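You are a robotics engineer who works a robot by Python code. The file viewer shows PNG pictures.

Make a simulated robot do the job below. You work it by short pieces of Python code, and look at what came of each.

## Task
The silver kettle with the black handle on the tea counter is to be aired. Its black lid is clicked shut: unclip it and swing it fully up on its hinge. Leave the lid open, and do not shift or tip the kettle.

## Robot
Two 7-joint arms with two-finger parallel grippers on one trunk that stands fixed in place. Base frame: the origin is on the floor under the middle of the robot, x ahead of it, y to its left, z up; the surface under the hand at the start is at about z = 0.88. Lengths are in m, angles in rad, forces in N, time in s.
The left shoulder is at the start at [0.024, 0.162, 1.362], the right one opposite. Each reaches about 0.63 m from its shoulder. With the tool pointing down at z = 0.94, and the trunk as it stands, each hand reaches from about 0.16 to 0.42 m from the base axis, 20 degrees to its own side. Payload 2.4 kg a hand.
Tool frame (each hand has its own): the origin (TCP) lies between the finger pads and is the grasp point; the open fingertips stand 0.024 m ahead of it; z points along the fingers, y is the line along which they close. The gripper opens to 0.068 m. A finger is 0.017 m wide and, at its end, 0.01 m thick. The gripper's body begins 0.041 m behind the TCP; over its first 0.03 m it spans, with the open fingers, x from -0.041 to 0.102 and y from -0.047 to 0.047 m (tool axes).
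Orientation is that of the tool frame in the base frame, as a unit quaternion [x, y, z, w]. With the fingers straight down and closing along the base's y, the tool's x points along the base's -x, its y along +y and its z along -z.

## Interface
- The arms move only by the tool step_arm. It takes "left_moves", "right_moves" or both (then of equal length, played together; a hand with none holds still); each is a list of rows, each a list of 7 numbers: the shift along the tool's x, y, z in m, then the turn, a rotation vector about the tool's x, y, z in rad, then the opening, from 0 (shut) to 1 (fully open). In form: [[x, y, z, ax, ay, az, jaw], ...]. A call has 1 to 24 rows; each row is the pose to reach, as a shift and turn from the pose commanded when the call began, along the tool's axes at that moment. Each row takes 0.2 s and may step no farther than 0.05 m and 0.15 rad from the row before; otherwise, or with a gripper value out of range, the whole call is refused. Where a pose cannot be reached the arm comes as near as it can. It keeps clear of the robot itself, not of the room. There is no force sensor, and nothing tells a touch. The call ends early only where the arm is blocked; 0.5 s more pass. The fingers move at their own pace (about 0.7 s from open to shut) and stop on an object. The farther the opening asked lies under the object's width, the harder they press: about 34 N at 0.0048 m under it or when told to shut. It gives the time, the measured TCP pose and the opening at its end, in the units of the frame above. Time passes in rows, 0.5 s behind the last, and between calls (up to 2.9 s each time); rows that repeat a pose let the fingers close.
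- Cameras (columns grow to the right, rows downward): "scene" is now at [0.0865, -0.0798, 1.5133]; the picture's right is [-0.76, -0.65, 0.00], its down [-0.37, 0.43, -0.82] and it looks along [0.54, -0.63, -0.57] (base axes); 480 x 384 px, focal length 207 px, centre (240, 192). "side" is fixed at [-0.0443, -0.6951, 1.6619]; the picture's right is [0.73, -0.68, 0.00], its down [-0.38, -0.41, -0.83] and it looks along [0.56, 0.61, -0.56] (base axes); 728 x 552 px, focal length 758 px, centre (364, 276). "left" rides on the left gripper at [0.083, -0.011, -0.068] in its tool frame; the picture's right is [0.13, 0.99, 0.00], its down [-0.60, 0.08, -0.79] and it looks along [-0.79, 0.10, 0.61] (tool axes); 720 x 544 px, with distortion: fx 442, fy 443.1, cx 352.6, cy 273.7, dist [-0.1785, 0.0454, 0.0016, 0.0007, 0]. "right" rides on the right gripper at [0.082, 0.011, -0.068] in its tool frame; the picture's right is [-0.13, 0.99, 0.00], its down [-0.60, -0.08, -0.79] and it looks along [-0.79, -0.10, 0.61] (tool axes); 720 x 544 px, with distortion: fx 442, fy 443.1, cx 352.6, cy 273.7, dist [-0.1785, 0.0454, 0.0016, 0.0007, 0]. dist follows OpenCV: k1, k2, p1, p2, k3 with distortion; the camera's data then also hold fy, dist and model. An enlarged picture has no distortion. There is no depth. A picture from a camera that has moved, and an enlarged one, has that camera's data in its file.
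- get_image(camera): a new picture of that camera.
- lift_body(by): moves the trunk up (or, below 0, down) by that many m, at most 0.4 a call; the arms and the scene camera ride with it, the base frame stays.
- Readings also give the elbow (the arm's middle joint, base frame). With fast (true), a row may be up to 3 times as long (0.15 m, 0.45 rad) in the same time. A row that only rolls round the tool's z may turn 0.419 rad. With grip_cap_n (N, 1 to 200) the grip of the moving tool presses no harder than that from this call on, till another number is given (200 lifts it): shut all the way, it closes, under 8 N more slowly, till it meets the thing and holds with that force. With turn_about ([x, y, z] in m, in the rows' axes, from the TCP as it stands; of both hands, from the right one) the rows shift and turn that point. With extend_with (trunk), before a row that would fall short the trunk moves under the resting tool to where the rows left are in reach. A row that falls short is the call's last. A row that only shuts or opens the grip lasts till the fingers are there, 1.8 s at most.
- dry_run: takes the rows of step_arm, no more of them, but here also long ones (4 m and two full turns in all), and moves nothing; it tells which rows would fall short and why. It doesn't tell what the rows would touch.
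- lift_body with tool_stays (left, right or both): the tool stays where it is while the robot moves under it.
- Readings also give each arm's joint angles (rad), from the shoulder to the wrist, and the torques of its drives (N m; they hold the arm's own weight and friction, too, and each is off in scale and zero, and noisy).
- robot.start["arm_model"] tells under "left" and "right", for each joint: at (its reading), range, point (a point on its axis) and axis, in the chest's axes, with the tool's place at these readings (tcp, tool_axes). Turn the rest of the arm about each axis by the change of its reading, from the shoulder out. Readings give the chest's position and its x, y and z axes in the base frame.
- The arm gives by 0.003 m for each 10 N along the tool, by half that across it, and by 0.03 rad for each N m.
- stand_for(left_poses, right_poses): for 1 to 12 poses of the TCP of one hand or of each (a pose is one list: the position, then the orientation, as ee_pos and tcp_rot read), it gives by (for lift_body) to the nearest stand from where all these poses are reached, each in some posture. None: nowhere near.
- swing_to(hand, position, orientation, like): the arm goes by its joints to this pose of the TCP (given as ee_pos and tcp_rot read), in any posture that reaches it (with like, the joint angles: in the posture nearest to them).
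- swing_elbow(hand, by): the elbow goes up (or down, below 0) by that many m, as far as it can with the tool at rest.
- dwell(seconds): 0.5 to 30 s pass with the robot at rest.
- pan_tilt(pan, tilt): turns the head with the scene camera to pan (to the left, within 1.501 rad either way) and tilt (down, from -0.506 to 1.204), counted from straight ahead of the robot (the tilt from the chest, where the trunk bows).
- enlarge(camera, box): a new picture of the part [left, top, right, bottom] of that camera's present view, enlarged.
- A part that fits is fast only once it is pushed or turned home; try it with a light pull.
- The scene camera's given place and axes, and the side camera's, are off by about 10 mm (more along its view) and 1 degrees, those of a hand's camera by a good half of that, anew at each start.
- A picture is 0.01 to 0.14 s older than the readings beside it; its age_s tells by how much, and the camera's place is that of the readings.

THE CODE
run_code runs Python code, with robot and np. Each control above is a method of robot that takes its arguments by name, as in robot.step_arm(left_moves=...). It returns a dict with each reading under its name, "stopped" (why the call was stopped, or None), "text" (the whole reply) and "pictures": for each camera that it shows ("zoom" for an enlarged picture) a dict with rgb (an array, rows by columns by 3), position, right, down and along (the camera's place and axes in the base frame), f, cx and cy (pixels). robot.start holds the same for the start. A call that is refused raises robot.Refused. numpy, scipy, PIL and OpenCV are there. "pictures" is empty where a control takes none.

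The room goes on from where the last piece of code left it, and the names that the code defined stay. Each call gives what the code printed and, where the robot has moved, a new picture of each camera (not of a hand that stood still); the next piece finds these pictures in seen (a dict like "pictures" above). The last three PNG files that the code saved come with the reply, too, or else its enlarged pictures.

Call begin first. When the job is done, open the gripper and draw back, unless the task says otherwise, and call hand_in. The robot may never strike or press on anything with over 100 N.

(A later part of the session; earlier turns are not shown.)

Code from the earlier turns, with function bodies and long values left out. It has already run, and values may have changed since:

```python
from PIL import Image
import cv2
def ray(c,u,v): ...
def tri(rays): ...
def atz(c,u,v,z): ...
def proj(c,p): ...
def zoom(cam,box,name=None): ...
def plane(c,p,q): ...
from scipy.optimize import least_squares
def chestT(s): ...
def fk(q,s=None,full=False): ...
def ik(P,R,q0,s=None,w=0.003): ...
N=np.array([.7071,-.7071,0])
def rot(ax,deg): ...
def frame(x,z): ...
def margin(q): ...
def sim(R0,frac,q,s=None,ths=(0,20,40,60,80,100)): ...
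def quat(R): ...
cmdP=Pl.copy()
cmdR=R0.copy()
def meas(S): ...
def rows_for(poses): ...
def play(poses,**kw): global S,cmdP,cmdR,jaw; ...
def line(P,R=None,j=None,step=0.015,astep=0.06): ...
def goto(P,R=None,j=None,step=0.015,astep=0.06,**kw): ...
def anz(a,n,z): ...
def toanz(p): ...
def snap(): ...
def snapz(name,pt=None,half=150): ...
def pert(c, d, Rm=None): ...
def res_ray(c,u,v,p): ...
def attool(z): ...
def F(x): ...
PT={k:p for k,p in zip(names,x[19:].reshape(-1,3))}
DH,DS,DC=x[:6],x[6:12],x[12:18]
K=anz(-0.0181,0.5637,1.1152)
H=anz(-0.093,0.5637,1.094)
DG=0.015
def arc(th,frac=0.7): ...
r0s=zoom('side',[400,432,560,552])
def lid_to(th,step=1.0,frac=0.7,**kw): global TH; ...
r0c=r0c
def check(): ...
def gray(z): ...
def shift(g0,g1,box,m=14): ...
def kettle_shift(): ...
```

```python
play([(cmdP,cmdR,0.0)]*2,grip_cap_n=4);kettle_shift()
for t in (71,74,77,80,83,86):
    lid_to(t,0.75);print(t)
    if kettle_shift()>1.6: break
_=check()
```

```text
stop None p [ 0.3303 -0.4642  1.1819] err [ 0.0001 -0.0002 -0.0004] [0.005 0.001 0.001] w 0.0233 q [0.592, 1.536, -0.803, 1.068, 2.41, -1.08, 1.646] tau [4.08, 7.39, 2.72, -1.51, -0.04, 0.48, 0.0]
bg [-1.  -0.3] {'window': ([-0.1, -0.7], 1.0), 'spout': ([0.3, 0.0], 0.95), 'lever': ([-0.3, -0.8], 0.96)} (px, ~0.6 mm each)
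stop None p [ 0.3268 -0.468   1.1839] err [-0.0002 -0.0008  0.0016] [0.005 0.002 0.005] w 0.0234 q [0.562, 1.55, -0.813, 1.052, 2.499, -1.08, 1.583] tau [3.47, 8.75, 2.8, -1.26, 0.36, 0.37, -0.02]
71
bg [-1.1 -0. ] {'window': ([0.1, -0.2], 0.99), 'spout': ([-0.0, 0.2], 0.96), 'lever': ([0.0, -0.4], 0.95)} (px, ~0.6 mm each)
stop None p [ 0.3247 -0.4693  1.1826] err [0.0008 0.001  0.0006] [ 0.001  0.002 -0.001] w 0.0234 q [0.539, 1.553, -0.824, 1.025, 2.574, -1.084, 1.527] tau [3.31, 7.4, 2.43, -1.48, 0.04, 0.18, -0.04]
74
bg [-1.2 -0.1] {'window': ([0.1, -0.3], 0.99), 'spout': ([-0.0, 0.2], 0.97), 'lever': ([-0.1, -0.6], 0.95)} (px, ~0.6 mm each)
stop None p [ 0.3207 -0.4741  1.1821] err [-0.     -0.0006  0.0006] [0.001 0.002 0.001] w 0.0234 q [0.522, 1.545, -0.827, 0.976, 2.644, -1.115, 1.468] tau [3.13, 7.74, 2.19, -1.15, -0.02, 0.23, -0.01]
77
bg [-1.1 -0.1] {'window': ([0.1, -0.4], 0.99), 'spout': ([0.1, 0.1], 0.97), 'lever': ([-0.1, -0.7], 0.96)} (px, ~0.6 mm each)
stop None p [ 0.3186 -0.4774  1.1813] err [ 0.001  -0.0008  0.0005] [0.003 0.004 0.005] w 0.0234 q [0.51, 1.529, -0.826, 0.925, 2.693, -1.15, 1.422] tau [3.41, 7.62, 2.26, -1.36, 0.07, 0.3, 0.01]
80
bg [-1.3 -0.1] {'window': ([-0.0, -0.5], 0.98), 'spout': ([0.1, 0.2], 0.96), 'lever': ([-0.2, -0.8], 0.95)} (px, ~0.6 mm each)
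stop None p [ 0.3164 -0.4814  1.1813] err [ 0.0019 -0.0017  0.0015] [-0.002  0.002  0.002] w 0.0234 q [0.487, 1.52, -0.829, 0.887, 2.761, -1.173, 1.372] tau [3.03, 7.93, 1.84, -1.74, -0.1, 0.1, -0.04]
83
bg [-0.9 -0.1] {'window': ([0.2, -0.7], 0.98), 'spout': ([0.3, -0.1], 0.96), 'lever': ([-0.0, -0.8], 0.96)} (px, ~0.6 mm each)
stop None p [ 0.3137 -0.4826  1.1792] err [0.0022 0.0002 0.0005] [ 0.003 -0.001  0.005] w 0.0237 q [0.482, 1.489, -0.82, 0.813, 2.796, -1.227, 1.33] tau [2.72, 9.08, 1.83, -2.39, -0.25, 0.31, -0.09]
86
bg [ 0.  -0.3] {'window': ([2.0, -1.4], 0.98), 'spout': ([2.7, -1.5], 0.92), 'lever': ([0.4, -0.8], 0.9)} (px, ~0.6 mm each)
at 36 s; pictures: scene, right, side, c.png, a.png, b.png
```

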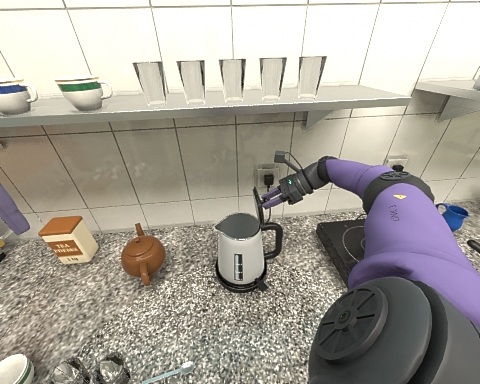

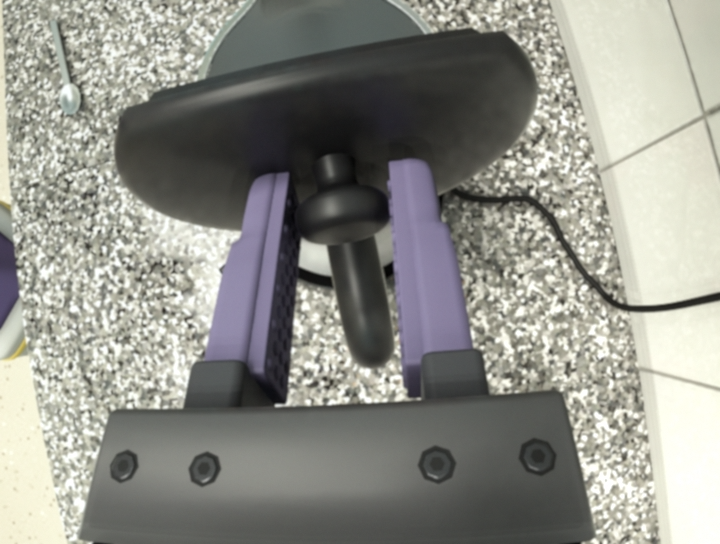

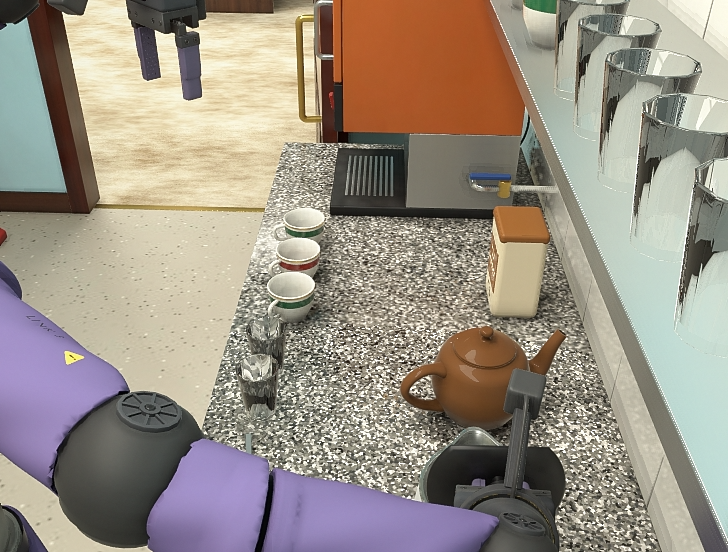

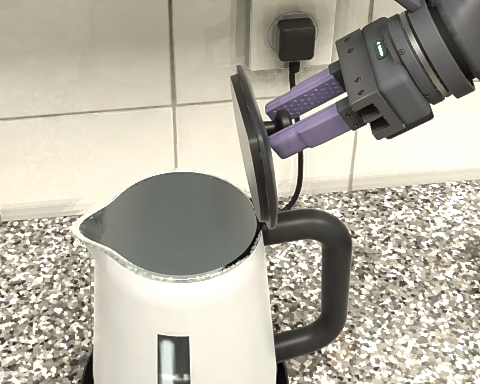

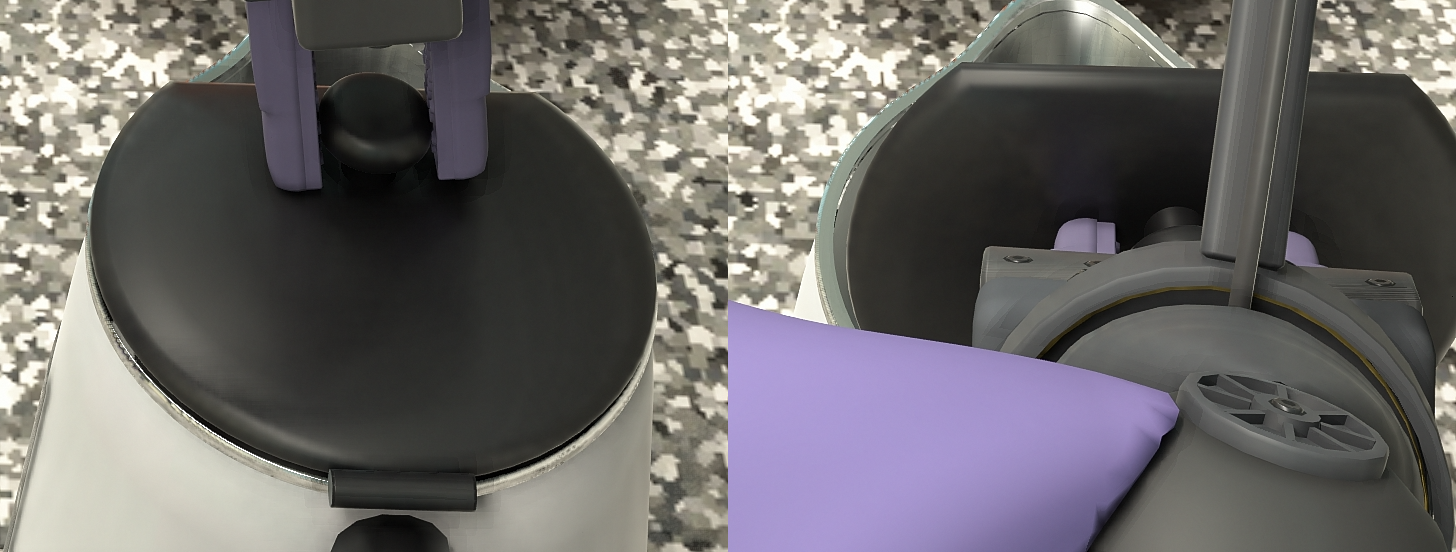

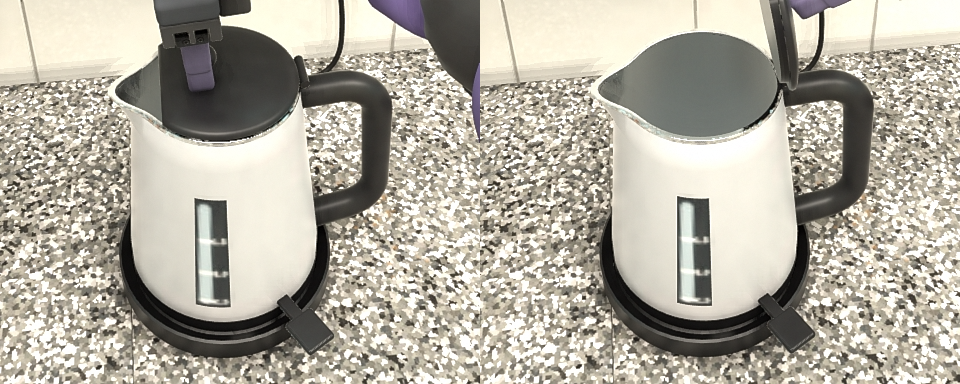

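```python
lid_to(84.8,0.4);kettle_shift()
zh0=zoom('scene',[225,175,295,231])
play([(cmdP,cmdR,0.42)]*2+[(cmdP,cmdR,0.5)]*2+[(cmdP,cmdR,0.62)]*3);kettle_shift()
zh1=zoom('scene',[225,175,295,231])
_=check()
Image.fromarray(np.hstack([zh0['rgb'],zh1['rgb']])).save('c.png')
```

```text
stop None p [ 0.314  -0.4825  1.1785] err [ 0.0013 -0.001  -0.0007] [-0.001 -0.003 -0.001] w 0.0233 q [0.469, 1.508, -0.827, 0.852, 2.803, -1.192, 1.335] tau [3.18, 10.53, 2.34, -2.18, 0.3, 0.58, -0.05]
bg [-0.7 -0.3] {'window': ([1.9, -0.4], 0.98), 'spout': ([1.2, 0.1], 0.93), 'lever': ([0.8, -1.2], 0.86)} (px, ~0.6 mm each)
stop None p [ 0.312  -0.482   1.1779] err [-0.0007 -0.0005 -0.0013] [ 0.004  0.001 -0.003] w 0.0424 q [0.456, 1.522, -0.833, 0.874, 2.822, -1.182, 1.335] tau [4.26, 8.84, 2.8, -1.29, 0.51, -0.17, -0.03]
bg [-1.4  0.1] {'window': ([1.6, 0.4], 0.98), 'spout': ([0.2, 1.0], 0.94), 'lever': ([1.3, -0.8], 0.87)} (px, ~0.6 mm each)
at 40 s; pictures: scene, right, side, a.png, b.png, c.png
```

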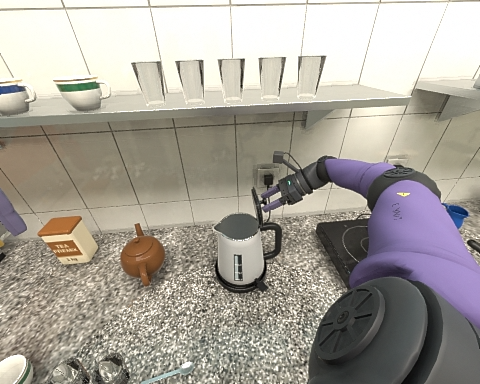

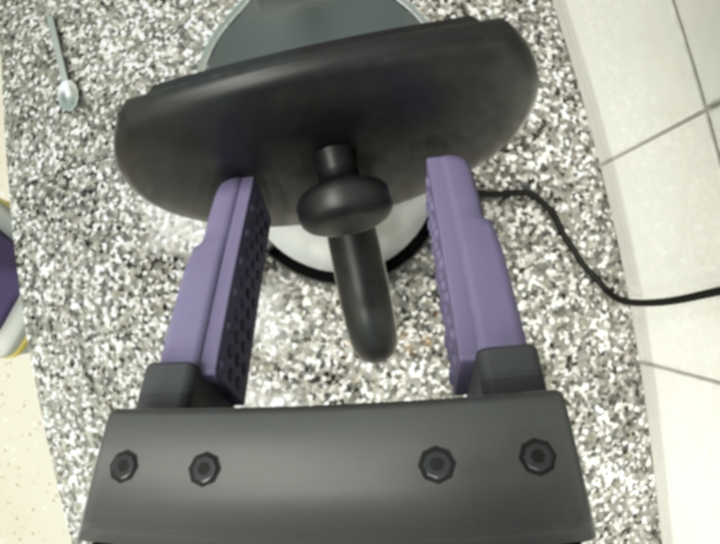

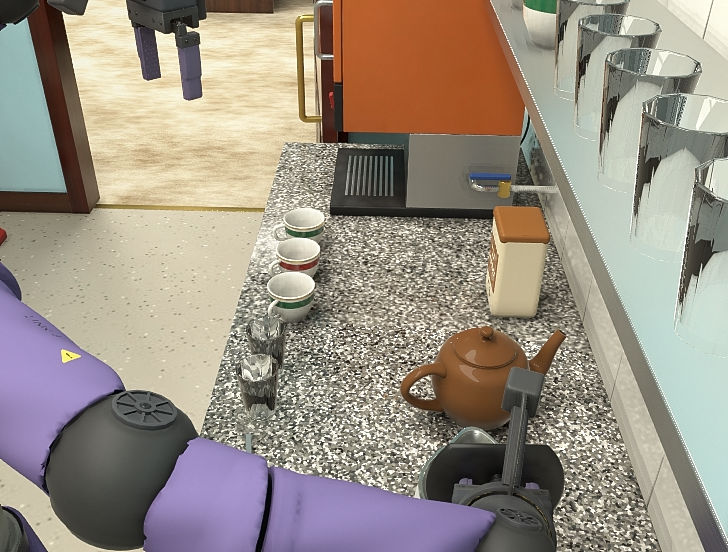

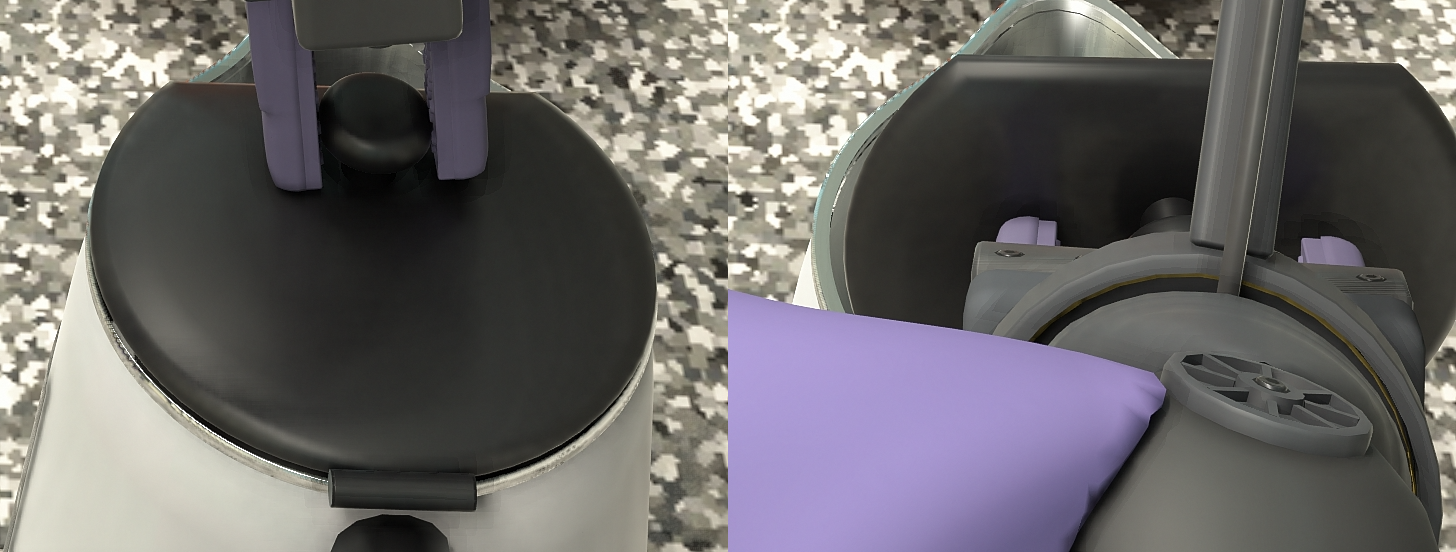

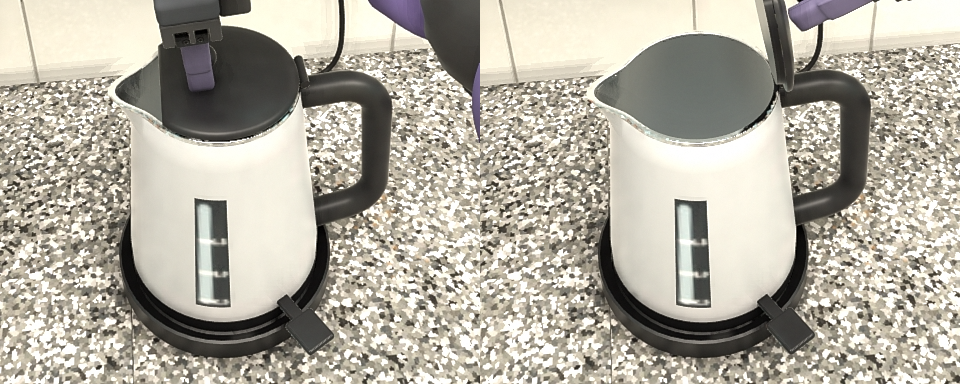

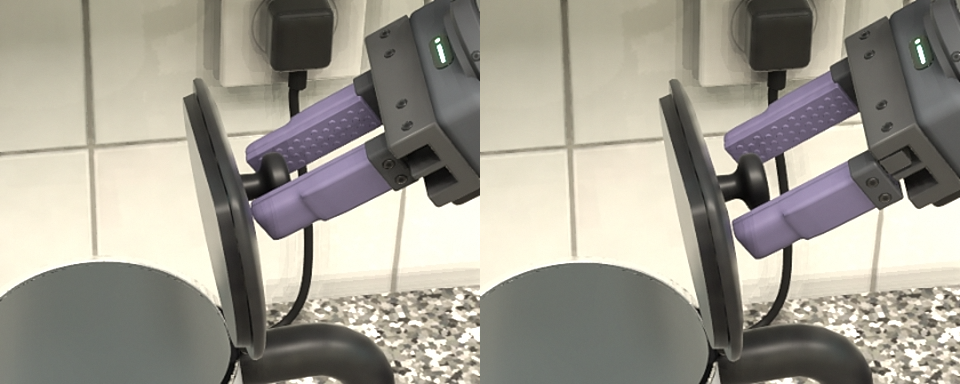

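```python
s=zoom('side',[400,432,560,552])
def lid_angle(z,D,u,v,p0):
    def f(t):
        return res_ray(pert(z,D),u,v,H+rot(N,t[0])@(p0-H))
    r=least_squares(f,[80.]);return round(r.x[0],1),round(float(np.linalg.norm(r.fun)),4)
print(lid_angle(s,DS,232,57,PT['c1']),lid_angle(s,DS,670,64,PT['c2']))
print(lid_angle(seen['right'],DH,345,205,K))
print(lid_angle(zh1,DC,272,181,K))
for fr in (0.7,):
  for t in (80,83,86):
    P,R=arc(t,fr);Rl=rot(N,t)
    for sx in (1,-1):
        p=P+R@np.array([sx*.0085,-.021,.024]);q=H+Rl.T@(p-H);print(t,sx,toanz(q))
```

```text
(np.float64(83.2), 0.0004) (np.float64(81.7), 0.0002)
(np.float64(83.4), 0.0005)
(np.float64(81.3), 0.0021)
80 1 [-0.0164  0.5441  1.1007]
80 -1 [-0.0313  0.5441  1.109 ]
83 1 [-0.0166  0.5441  1.1007]
83 -1 [-0.0314  0.5441  1.1092]
86 1 [-0.0169  0.5441  1.1007]
86 -1 [-0.0315  0.5441  1.1094]
at 40 s; pictures: 097_zoom.png
```

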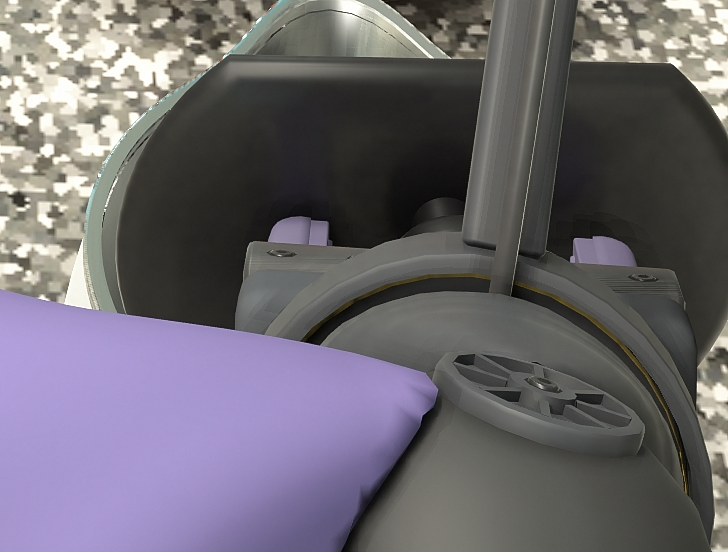

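```python
Rf=cmdR.copy()
def lidstate():
    s=zoom('side',[400,432,560,552]);return s
def arc2(th): return H+rot(N,th)@(K-H)-DG*Rf[:,2]
goto(arc2(83.6),Rf,0.5,step=0.001)
play([(cmdP,cmdR,0.0)]*4,grip_cap_n=1.5);kettle_shift()
sA=lidstate();gA=gray(sA);hA=zoom('right',[220,100,490,304])
def lidshift():
    s=lidstate();g=gray(s);print('  lid corner shift px',shift(gA,g,(205,35,275,90)),'spout',shift(gA,g,(240,16,300,44)))
for t in (84.6,85.6,86.6):
    goto(arc2(t),Rf,step=0.0005);e=kettle_shift();lidshift()
    if e>3.5: break
hB=zoom('right',[220,100,490,304])
Image.fromarray(np.hstack([hA['rgb'],hB['rgb']])).save('a.png');zoom('scene',[225,175,295,231],'b.png');None
```

```text
stop None p [ 0.3136 -0.4807  1.1787] err [-0.0002 -0.0003 -0.0008] [ 0.003  0.003 -0.003] w 0.0333 q [0.463, 1.518, -0.827, 0.878, 2.806, -1.18, 1.347] tau [3.58, 9.1, 2.56, -1.32, 0.57, -0.1, -0.04]
stop None p [ 0.3136 -0.4808  1.1788] err [-0.0002 -0.0004 -0.0007] [ 0.004  0.004 -0.001] w 0.0233 q [0.454, 1.527, -0.831, 0.888, 2.822, -1.173, 1.34] tau [2.27, 9.16, 1.73, -0.93, 0.3, -0.41, -0.03]
bg [-1.   0.2] {'window': ([2.0, 0.8], 1.0), 'spout': ([0.2, 0.9], 0.91), 'lever': ([1.4, -0.4], 0.87)} (px, ~0.6 mm each)
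stop None p [ 0.3135 -0.4808  1.1788] err [ 0.0006  0.0006 -0.0004] [ 0.004  0.004 -0.001] w 0.0234 q [0.459, 1.518, -0.827, 0.874, 2.81, -1.183, 1.344] tau [3.31, 8.82, 2.11, -1.33, 0.17, -0.4, 0.03]
bg [-0.9  0.1] {'window': ([2.1, 0.6], 0.99), 'spout': ([0.6, 1.0], 0.93), 'lever': ([1.3, -0.4], 0.85)} (px, ~0.6 mm each)
  lid corner shift px (array([0.1539, 0.1888]), np.float32(0.9798219)) spout (array([0.1201, 0.0768]), np.float32(0.92476845))
stop None p [ 0.3136 -0.4809  1.1788] err [ 0.0017  0.0014 -0.0002] [0.006 0.002 0.001] w 0.0234 q [0.459, 1.517, -0.826, 0.862, 2.812, -1.192, 1.339] tau [2.33, 9.31, 1.75, -2.29, 0.03, -0.12, -0.04]
bg [-0.2 -0.1] {'window': ([2.5, 0.4], 0.98), 'spout': ([2.0, 1.0], 0.91), 'lever': ([1.6, -0.6], 0.85)} (px, ~0.6 mm each)
  lid corner shift px (array([0.1015, 1.0781]), np.float32(0.91324556)) spout (array([0.9289, 0.1086]), np.float32(0.8007181))
stop None p [ 0.3123 -0.4826  1.1792] err [0.0013 0.0006 0.0005] [ 0.003 -0.004  0.001] w 0.0238 q [0.449, 1.52, -0.829, 0.862, 2.829, -1.192, 1.323] tau [2.72, 10.16, 1.88, -1.81, 0.04, -0.05, -0.04]
bg [-0.2 -0. ] {'window': ([2.9, 0.4], 0.98), 'spout': ([2.9, 1.0], 0.9), 'lever': ([1.8, -0.6], 0.84)} (px, ~0.6 mm each)
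  lid corner shift px (array([0.8274, 1.2276]), np.float32(0.8636216)) spout (array([0.7514, 0.7793]), np.float32(0.82222366))
at 47 s; pictures: scene, right, side, a.png, b.png
```

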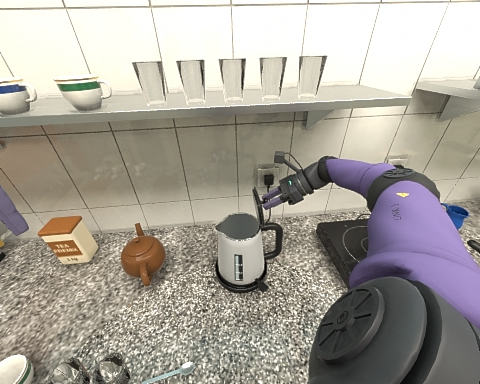

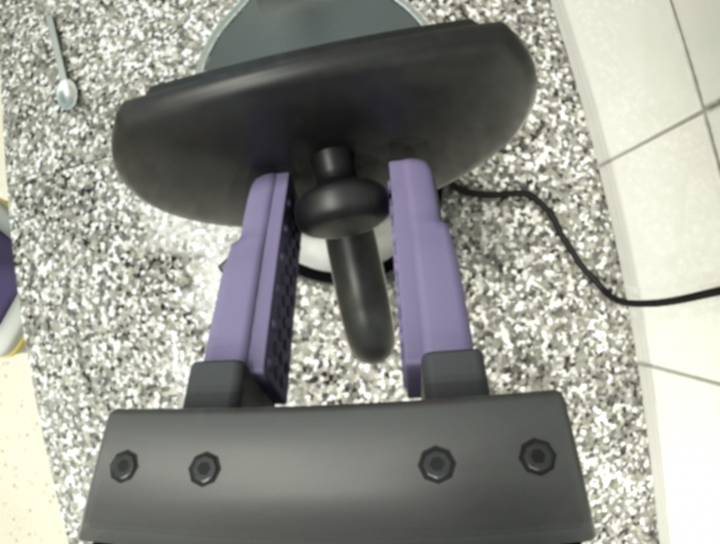

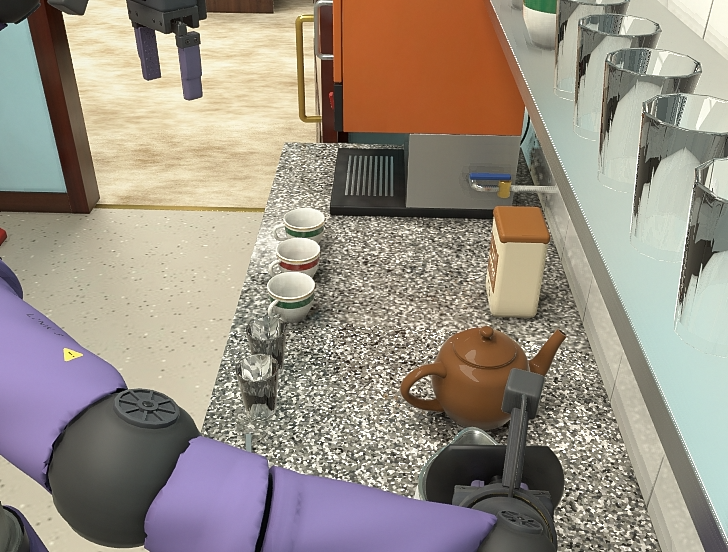

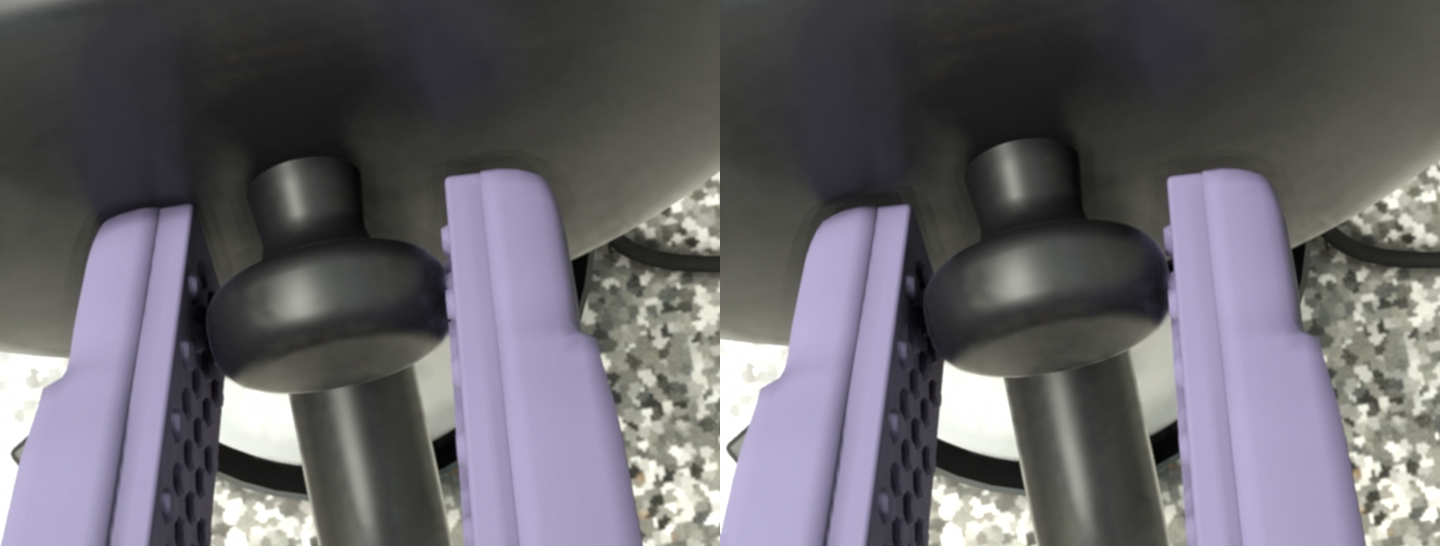

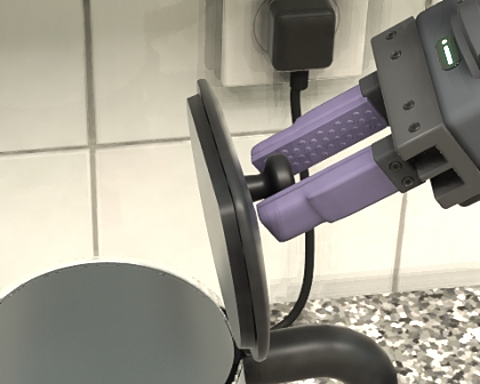

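```python
play([(cmdP,cmdR,0.45)]*2+[(cmdP,cmdR,0.7)]*3,grip_cap_n=200);kettle_shift()
P1=cmdP-0.03*cmdR[:,2];R1=rot(N,-5)@cmdR
ps=line(P1,R1,0.7,step=0.005)
d=robot.dry_run(right_moves=rows_for(ps));print(d['text'])
if 'fall short' not in d['text'] or 'no row' in d['text'].lower():
    play(ps);kettle_shift()
zoom('scene',[195,160,335,272],'a.png');None
```

```text
stop None p [ 0.3118 -0.4832  1.1785] err [ 0.0008  0.     -0.0002] [ 0.006 -0.001  0.003] w 0.0476 q [0.457, 1.515, -0.826, 0.857, 2.815, -1.199, 1.333] tau [3.42, 9.05, 2.53, -1.31, 0.55, -0.12, -0.02]
bg [-1.4  0.1] {'window': ([1.7, 0.4], 0.97), 'spout': ([0.4, 0.8], 0.94), 'lever': ([1.3, -0.7], 0.86)} (px, ~0.6 mm each)
every row is in reach
stop None p [ 0.2909 -0.4981  1.1969] err [-0.0001 -0.0007  0.0009] [ 0.001  0.006 -0.001] w 0.0476 q [0.44, 1.621, -0.846, 0.901, 2.794, -1.215, 1.361] tau [3.8, 8.99, 2.93, -1.52, 0.49, -0.15, 0.02]
bg [-1.6  0.2] {'window': ([1.7, 0.3], 0.98), 'spout': ([0.5, 0.8], 0.94), 'lever': ([1.4, -0.9], 0.86)} (px, ~0.6 mm each)
at 50 s; pictures: scene, right, side, a.png
```

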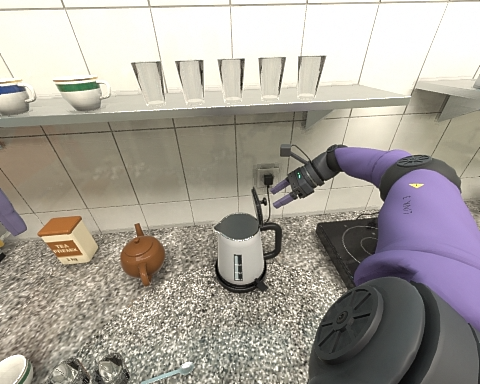

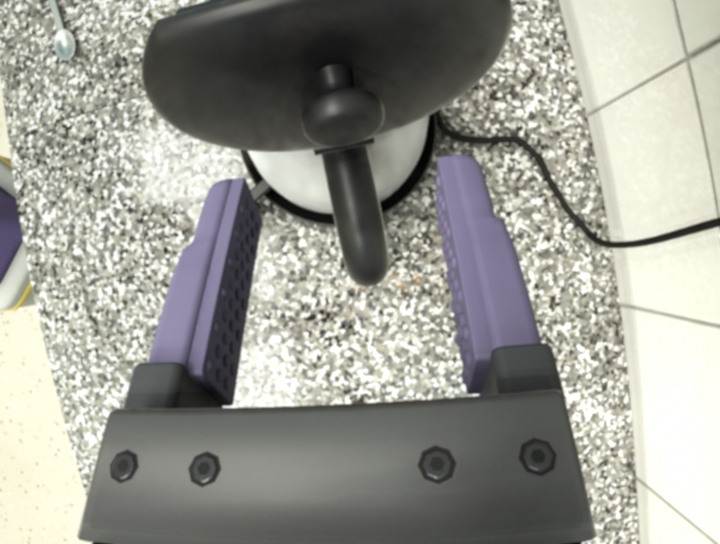

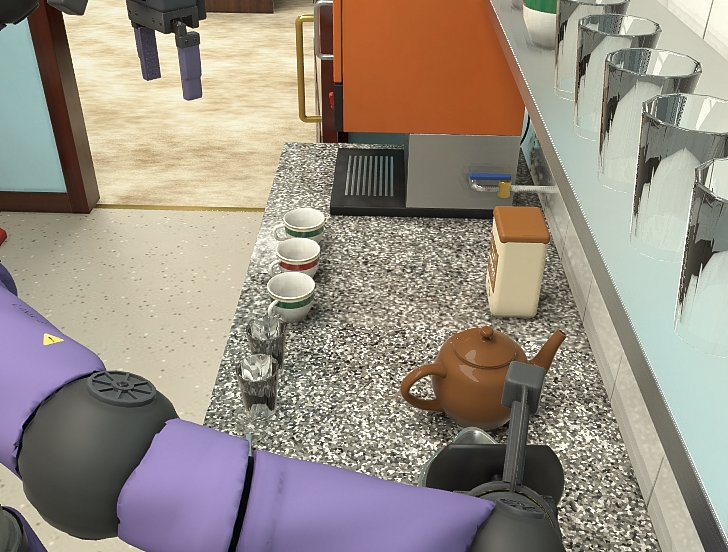

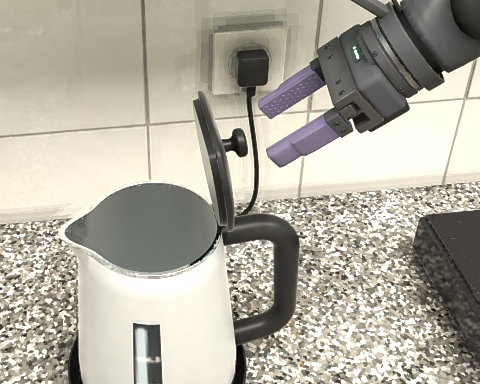

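```python
P2=anz(-0.165,0.51,1.215);R2=rot(N,-8)@cmdR
ps=line(P2,R2,0.7,step=0.008);d=robot.dry_run(right_moves=rows_for(ps));print(d['text'])
if 'every row' in d['text']:
    play(ps)
    ps=line(anz(-0.15,0.42,1.25),rot(N,-15)@cmdR,1.0,step=0.012);d=robot.dry_run(right_moves=rows_for(ps));print(d['text'])
    if 'every row' in d['text']: play(ps)
robot.dwell(seconds=5)
s=zoom('side',[400,432,560,552]);Image.fromarray(np.hstack([r0s['rgb'],s['rgb']])).save('a.png')
c=zoom('scene',[180,175,340,303],'b.png');kettle_shift()
```

```text
every row is in reach
stop None p [ 0.2435 -0.476   1.2149] err [-0.0004  0.0013 -0.0001] [ 0.003 -0.    -0.004] w 0.0476 q [0.644, 1.95, -1.19, 1.353, 2.841, -1.021, 1.386] tau [1.05, 7.44, 3.07, -1.94, 0.35, -0.07, 0.04]
every row is in reach
stop None p [ 0.1919 -0.4022  1.2499] err [ 0.001   0.0008 -0.0001] [-0.002  0.004 -0.   ] w 0.0677 q [0.777, 2.335, -1.159, 2.009, 2.421, -0.859, 1.854] tau [-0.13, 4.91, 2.78, -2.25, 0.31, 0.1, -0.08]
bg [-1.7 -0.3] {'window': ([1.7, -0.2], 0.99), 'spout': ([0.4, 0.5], 0.95), 'lever': ([1.0, -1.1], 0.85)} (px, ~0.6 mm each)
at 60 s; pictures: scene, right, side, a.png, b.png
```

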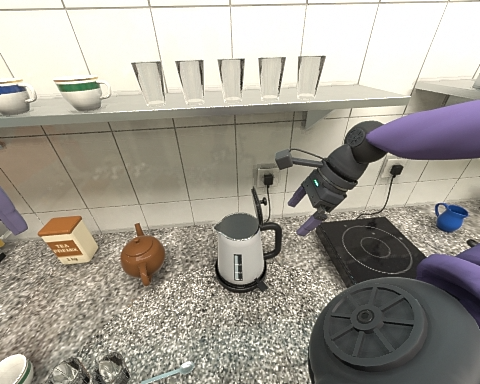

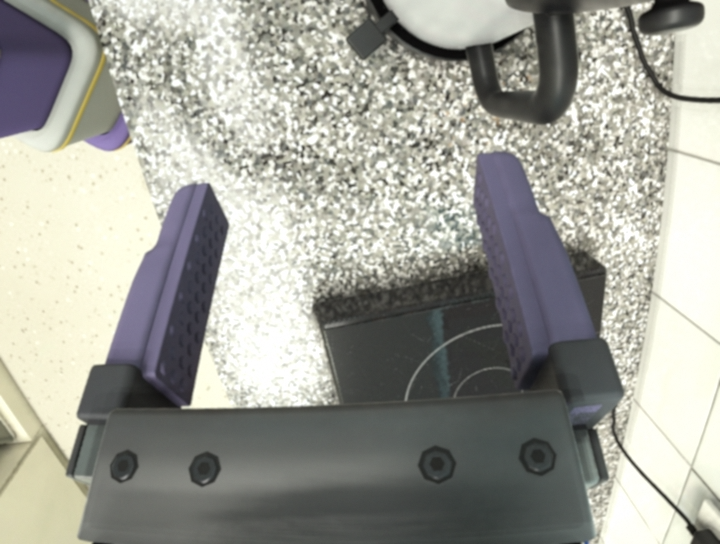

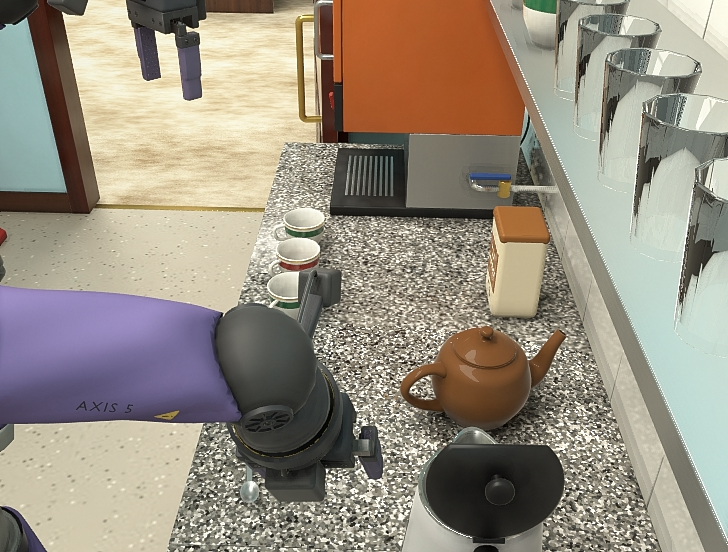

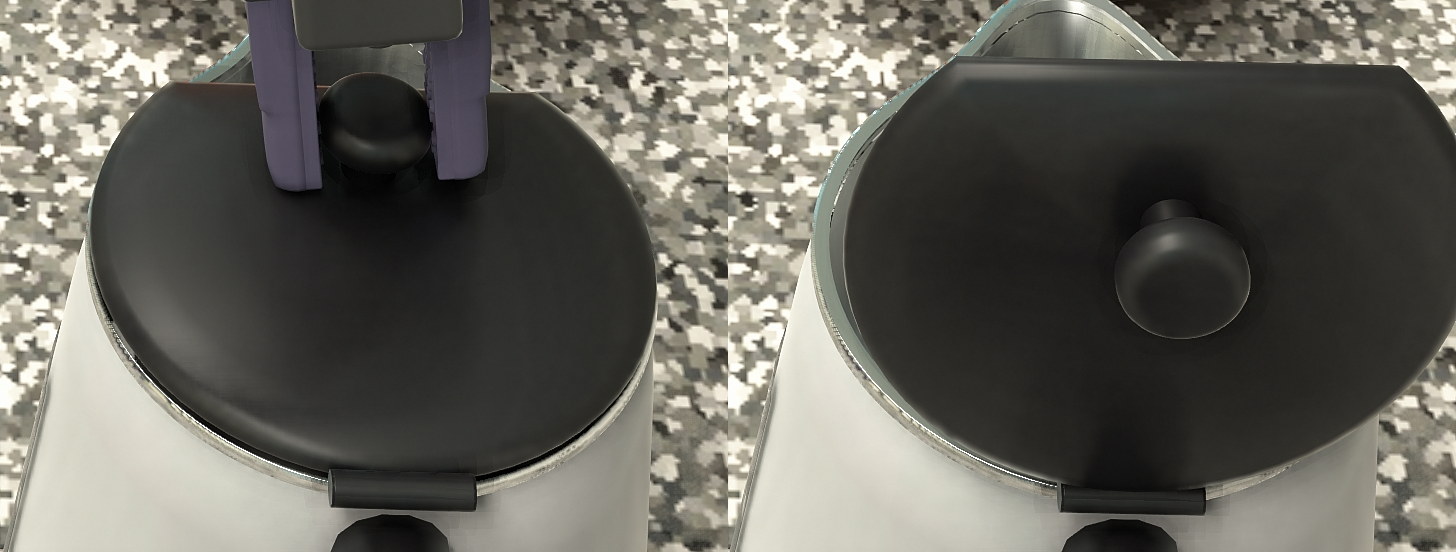

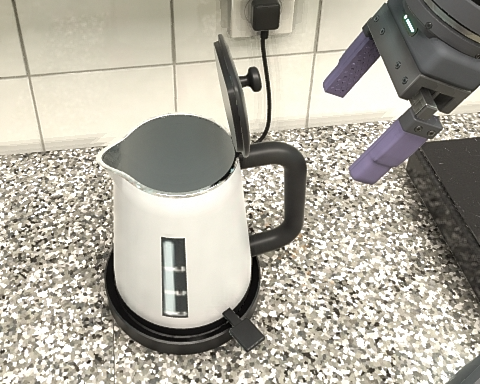

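Request:
hand_in()

```text
Handed in.
```

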